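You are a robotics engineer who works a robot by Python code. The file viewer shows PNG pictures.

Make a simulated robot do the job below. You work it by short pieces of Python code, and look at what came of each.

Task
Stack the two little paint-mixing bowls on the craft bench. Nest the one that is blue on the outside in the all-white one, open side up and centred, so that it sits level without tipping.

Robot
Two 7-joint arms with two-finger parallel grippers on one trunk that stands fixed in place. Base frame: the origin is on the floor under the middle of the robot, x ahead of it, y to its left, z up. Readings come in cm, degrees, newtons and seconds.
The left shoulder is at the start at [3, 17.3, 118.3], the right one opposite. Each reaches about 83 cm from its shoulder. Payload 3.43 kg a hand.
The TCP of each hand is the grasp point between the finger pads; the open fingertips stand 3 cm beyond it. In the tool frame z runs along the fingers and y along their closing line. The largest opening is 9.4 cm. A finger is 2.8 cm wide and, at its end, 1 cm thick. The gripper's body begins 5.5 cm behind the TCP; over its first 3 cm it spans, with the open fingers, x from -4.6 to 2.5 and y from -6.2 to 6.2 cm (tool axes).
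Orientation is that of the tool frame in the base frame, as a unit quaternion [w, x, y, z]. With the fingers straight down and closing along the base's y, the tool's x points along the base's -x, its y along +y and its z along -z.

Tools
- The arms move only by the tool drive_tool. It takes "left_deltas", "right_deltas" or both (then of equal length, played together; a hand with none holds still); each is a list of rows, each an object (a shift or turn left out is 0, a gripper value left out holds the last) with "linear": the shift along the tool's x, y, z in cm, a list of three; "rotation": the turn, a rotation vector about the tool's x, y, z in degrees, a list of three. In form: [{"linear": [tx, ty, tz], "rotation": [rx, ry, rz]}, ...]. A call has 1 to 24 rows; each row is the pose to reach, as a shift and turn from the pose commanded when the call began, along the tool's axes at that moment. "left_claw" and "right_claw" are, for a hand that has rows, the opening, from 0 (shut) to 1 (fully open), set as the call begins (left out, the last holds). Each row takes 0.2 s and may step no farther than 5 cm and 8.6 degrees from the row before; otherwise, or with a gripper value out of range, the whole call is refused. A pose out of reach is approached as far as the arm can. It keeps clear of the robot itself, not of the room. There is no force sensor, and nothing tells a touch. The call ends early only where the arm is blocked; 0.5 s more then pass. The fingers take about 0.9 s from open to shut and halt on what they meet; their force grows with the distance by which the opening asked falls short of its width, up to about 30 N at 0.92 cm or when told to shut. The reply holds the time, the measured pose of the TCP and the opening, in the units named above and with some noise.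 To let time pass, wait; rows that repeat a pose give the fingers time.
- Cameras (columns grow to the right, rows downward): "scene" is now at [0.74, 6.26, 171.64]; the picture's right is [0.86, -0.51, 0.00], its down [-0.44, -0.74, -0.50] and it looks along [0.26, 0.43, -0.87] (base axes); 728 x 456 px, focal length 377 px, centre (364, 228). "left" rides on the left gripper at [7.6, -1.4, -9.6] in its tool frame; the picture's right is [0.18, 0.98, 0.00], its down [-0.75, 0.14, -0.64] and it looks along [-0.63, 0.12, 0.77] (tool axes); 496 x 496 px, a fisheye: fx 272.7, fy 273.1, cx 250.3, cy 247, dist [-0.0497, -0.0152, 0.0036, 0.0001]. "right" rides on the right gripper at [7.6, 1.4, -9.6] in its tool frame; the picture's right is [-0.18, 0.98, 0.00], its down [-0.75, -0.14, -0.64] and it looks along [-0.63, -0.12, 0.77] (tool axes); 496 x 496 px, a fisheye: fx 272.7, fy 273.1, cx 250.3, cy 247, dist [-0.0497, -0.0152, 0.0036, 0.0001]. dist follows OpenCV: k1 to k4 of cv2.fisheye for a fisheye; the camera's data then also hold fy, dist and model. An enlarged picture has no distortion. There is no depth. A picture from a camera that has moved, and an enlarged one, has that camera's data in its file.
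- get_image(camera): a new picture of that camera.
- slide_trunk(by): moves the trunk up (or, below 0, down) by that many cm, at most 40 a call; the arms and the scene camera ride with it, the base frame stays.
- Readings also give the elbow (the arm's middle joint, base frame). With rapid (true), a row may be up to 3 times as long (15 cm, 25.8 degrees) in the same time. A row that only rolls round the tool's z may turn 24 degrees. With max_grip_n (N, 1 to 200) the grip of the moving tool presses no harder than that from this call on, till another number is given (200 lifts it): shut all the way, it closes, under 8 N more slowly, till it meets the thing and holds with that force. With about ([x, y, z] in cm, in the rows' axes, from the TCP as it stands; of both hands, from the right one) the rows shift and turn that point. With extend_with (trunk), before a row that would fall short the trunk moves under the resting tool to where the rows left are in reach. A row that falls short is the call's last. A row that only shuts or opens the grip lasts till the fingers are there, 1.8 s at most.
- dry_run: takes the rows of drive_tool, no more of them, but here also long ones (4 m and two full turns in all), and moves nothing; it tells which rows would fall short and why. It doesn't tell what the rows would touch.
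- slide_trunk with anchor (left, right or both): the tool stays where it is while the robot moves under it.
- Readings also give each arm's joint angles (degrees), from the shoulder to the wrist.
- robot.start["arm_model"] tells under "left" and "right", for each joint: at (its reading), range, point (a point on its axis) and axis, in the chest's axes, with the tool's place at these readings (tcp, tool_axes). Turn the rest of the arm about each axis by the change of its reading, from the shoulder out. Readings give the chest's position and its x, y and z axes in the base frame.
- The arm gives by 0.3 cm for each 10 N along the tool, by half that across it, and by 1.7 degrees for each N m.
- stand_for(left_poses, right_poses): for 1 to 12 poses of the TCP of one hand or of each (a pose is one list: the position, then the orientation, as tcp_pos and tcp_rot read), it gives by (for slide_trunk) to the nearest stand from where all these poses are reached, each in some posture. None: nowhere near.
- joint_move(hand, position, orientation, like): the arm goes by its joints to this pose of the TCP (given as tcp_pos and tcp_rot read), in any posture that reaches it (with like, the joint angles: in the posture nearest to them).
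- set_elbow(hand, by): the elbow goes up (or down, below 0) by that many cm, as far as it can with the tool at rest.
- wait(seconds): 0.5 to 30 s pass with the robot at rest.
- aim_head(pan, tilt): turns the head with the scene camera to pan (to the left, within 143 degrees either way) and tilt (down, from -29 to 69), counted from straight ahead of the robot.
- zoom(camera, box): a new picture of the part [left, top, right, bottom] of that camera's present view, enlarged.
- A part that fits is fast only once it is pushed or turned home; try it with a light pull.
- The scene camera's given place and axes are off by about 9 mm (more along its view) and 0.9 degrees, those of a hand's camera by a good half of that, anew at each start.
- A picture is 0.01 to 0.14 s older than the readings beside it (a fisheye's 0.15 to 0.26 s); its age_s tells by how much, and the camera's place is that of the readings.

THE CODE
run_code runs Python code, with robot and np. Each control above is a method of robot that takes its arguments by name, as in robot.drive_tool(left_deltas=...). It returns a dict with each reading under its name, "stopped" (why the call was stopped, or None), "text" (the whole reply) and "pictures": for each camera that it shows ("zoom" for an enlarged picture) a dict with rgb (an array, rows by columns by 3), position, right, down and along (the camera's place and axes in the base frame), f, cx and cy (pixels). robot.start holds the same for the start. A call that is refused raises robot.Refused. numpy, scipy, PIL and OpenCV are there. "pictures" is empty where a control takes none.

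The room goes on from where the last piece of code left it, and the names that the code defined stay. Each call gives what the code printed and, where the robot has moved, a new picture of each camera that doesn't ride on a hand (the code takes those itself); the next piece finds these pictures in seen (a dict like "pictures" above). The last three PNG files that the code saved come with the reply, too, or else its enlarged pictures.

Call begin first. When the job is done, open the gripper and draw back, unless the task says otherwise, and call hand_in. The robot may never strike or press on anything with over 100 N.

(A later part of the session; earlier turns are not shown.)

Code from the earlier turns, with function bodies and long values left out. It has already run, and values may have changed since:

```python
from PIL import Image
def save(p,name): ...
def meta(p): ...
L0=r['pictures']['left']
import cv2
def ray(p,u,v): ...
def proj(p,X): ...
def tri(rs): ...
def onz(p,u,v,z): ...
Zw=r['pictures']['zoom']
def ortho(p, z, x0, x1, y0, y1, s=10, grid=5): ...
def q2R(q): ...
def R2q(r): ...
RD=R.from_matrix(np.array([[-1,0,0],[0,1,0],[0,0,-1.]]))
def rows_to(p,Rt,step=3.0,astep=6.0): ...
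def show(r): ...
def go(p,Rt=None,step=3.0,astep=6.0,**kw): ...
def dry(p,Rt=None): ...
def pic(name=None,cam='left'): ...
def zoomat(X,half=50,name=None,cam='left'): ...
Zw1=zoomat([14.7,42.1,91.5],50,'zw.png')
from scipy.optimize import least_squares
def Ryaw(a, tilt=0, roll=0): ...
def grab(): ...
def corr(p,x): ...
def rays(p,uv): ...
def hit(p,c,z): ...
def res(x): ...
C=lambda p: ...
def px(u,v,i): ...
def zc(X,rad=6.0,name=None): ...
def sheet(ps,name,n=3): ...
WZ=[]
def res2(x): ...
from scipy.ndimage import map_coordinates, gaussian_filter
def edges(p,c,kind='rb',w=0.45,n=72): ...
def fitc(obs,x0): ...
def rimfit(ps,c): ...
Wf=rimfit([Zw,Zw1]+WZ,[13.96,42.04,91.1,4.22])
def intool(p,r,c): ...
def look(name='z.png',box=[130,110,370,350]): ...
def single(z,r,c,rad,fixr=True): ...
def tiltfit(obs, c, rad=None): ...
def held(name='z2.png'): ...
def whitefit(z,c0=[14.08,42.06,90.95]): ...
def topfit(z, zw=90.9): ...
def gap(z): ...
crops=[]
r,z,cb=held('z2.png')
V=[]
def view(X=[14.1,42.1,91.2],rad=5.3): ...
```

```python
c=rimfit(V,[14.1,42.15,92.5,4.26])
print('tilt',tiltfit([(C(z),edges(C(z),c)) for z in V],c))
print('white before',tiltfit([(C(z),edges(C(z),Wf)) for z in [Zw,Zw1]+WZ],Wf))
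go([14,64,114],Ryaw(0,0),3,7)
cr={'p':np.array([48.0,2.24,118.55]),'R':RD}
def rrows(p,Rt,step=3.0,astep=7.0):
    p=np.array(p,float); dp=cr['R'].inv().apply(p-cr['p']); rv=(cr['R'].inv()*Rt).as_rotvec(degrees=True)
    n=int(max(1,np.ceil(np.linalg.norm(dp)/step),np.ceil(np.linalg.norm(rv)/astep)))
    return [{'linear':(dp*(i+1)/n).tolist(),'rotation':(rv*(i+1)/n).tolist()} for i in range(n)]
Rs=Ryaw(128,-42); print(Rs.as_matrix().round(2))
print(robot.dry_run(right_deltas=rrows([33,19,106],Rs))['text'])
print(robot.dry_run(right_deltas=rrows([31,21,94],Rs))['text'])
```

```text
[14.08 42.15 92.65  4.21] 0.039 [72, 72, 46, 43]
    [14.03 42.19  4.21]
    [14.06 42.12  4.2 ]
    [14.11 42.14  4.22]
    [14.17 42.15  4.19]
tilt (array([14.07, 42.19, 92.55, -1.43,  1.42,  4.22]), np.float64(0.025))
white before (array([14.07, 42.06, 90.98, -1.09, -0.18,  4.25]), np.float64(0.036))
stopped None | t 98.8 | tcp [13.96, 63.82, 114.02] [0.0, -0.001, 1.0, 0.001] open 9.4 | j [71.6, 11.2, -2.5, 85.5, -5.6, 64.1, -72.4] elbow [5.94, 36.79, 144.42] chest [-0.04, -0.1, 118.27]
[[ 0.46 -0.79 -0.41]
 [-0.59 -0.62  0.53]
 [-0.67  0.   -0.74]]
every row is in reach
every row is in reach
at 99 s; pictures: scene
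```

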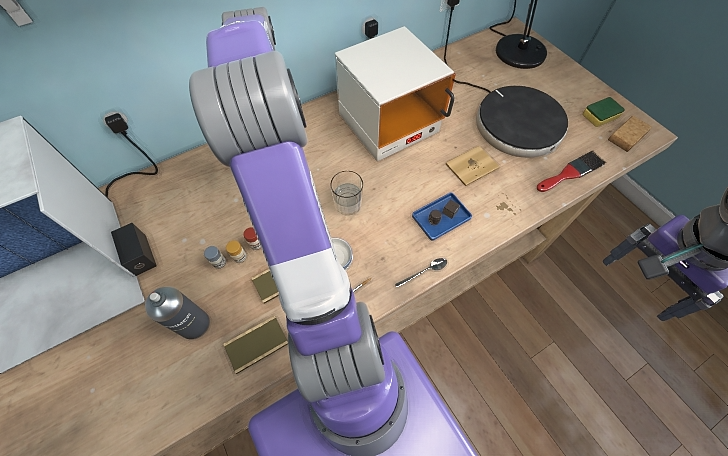

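```python
def rgo(p,Rt,step=3.0):
    r=robot.drive_tool(right_deltas=rrows(p,Rt,step)); cr['p']=np.array(p,float); cr['R']=Rt
    print(r['stopped'],r['right_tcp_pos'],r['right_tcp_rot'],r['right_joint angles'],r['right_elbow']); return r
r=rgo([33,19,106],Rs)
assert not r['stopped']
r=rgo([32,20,95],Rs,2); robot.wait(seconds=0.6)
pic('r.png','right'); zr=zoomat([14.1,42.1,90.5],55,'zr.png','right')
Image.fromarray(cv2.resize(zr['rgb'].astype(np.uint8),None,fx=2,fy=2,interpolation=cv2.INTER_CUBIC)).save('zr.png')
```

```text
None [33.06, 19.01, 105.81] [-0.16, 0.839, -0.41, -0.321] [-1.9, 62.0, 44.6, 97.8, -18.7, 45.7, -76.7] [32.46, -18.4, 131.42]
None [31.93, 20.07, 94.72] [-0.159, 0.838, -0.409, -0.323] [-2.5, 74.3, 37.3, 96.7, -24.3, 35.5, -80.4] [34.33, -15.93, 125.24]
at 105 s; pictures: scene, r.png, zr.png
```

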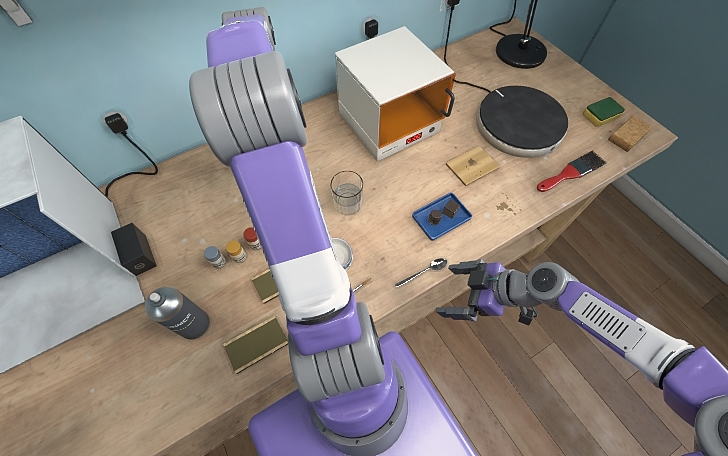

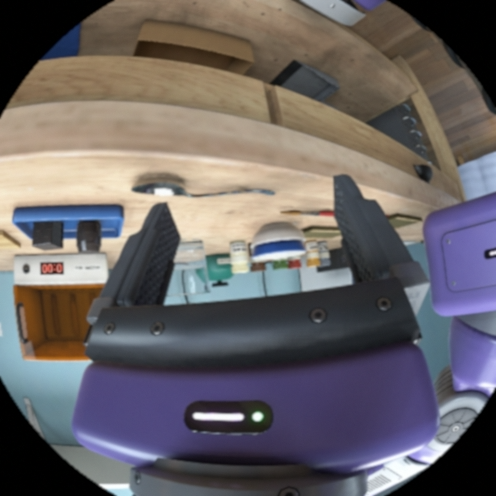

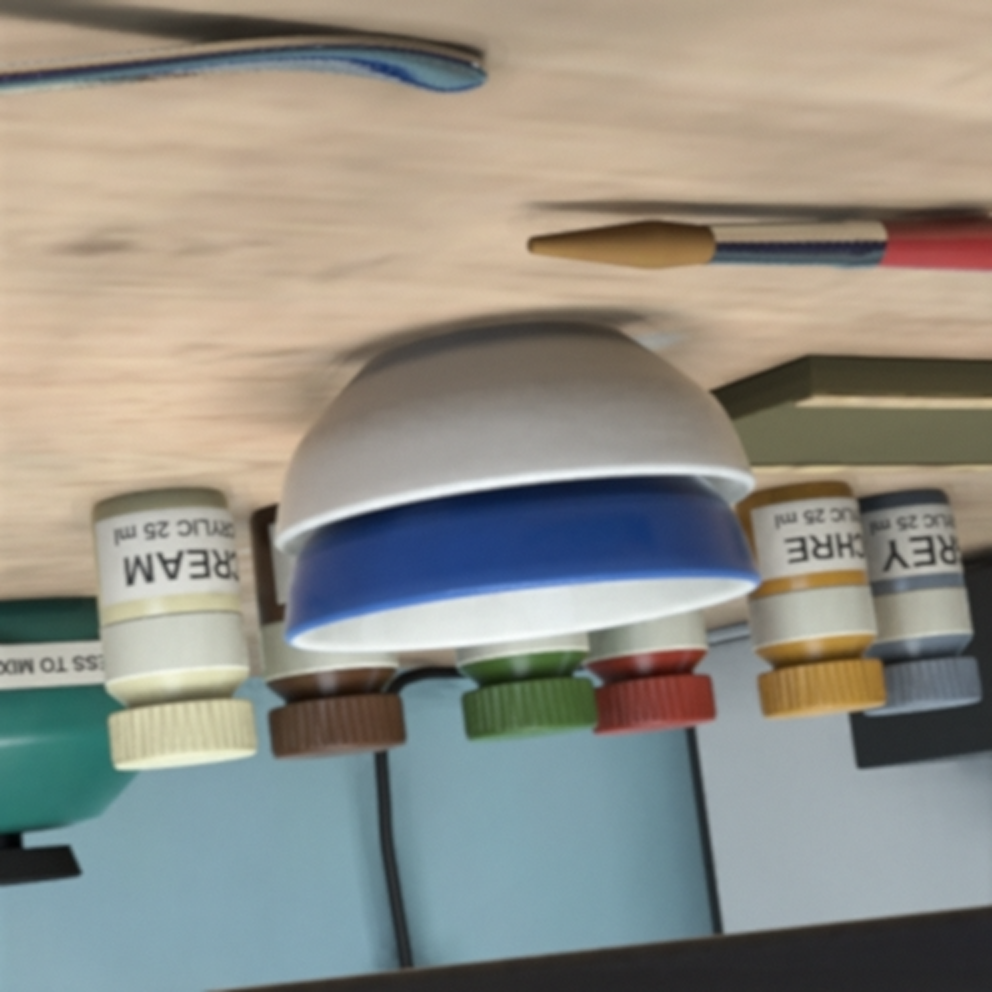

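```python
robot.wait(seconds=6)
zr2=zoomat([14.1,42.1,90.5],55,None,'right')
def bluecen(z):
    im=z['rgb'].astype(float); m=((im[...,2]-im[...,0])/(im.sum(2)+1)*3>0.5).astype(np.uint8)
    n,lab,st,ce=cv2.connectedComponentsWithStats(m); i=1+np.argmax(st[1:,4]); return ce[i].round(2),st[i]
print(bluecen(zr),bluecen(zr2),[ (z['cx'],z['cy']) for z in (zr,zr2)])
Image.fromarray(np.ascontiguousarray(zr2['rgb'][::-1,::-1]).astype(np.uint8)).save('zr.png')
r=rgo([34,17,108],Rs,3); r=rgo([48,2.2,118.5],RD,3)
go([14.7,54,116.5],Ryaw(0,0),3,7); robot.wait(seconds=0.6)
Lf=pic()
Image.fromarray(np.concatenate([ortho(C(L0),88.1,-8,45,26,88,9),ortho(C(Lf),88.1,-8,45,26,88,9)],1)).save('o.png')
```

```text
(array([254.49, 272.61]), array([ 144,  239,  234,   79, 9983], dtype=int32)) (array([250.38, 280.39]), array([  140,   247,   234,    79, 10023], dtype=int32)) [(133.9, 270.9), (129.6, 275.9)]
None [34.12, 16.95, 107.88] [-0.159, 0.839, -0.41, -0.321] [1.0, 59.1, 46.3, 97.9, -17.5, 49.3, -77.8] [32.11, -20.38, 132.59]
None [47.97, 2.26, 118.4] [0.001, 0.003, 1.0, 0.0] [-30.8, 39.7, -2.2, 76.5, -16.9, 74.4, 35.4] [23.27, -14.18, 143.93]
stopped None | t 118.2 | tcp [14.74, 53.82, 116.53] [-0.002, 0.002, 1.0, 0.002] open 9.4 | j [66.6, -5.7, -0.3, 107.4, -9.1, 59.9, -63.7] elbow [3.25, 28.7, 148.79] chest [-0.03, -0.06, 118.27]
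at 119 s; pictures: scene, zr.png, o.png
```

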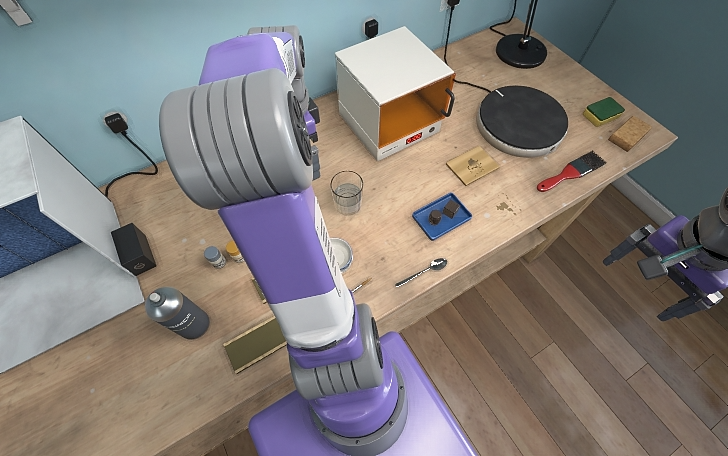

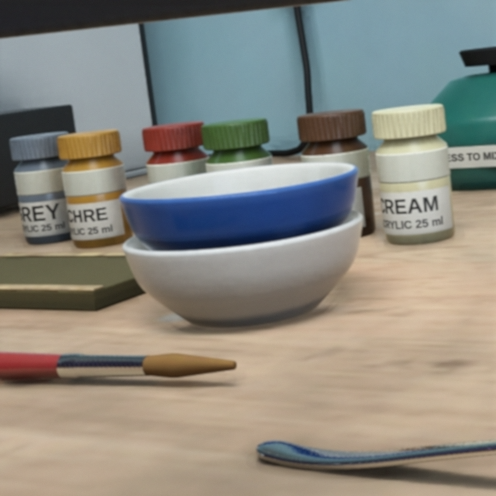

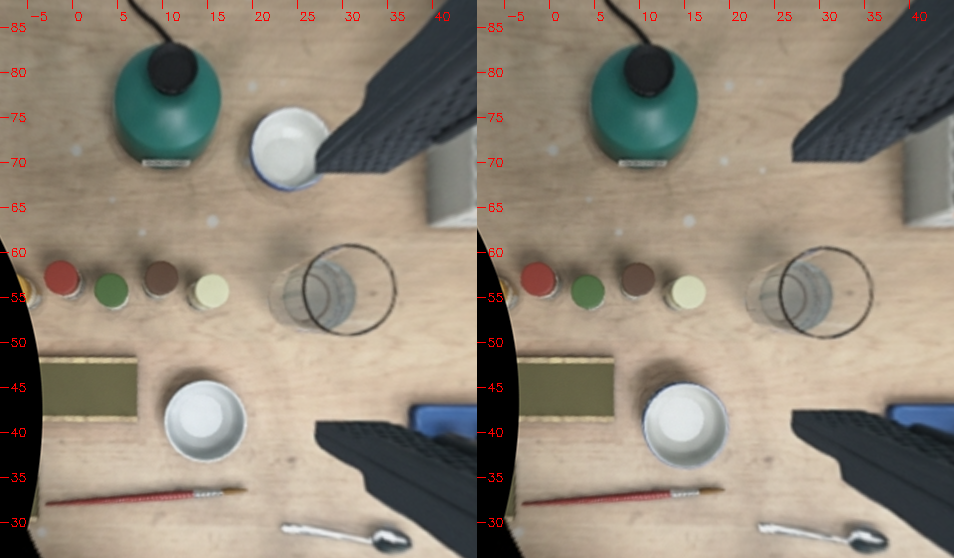

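Request:
hand_in()

```text
Handed in.
```

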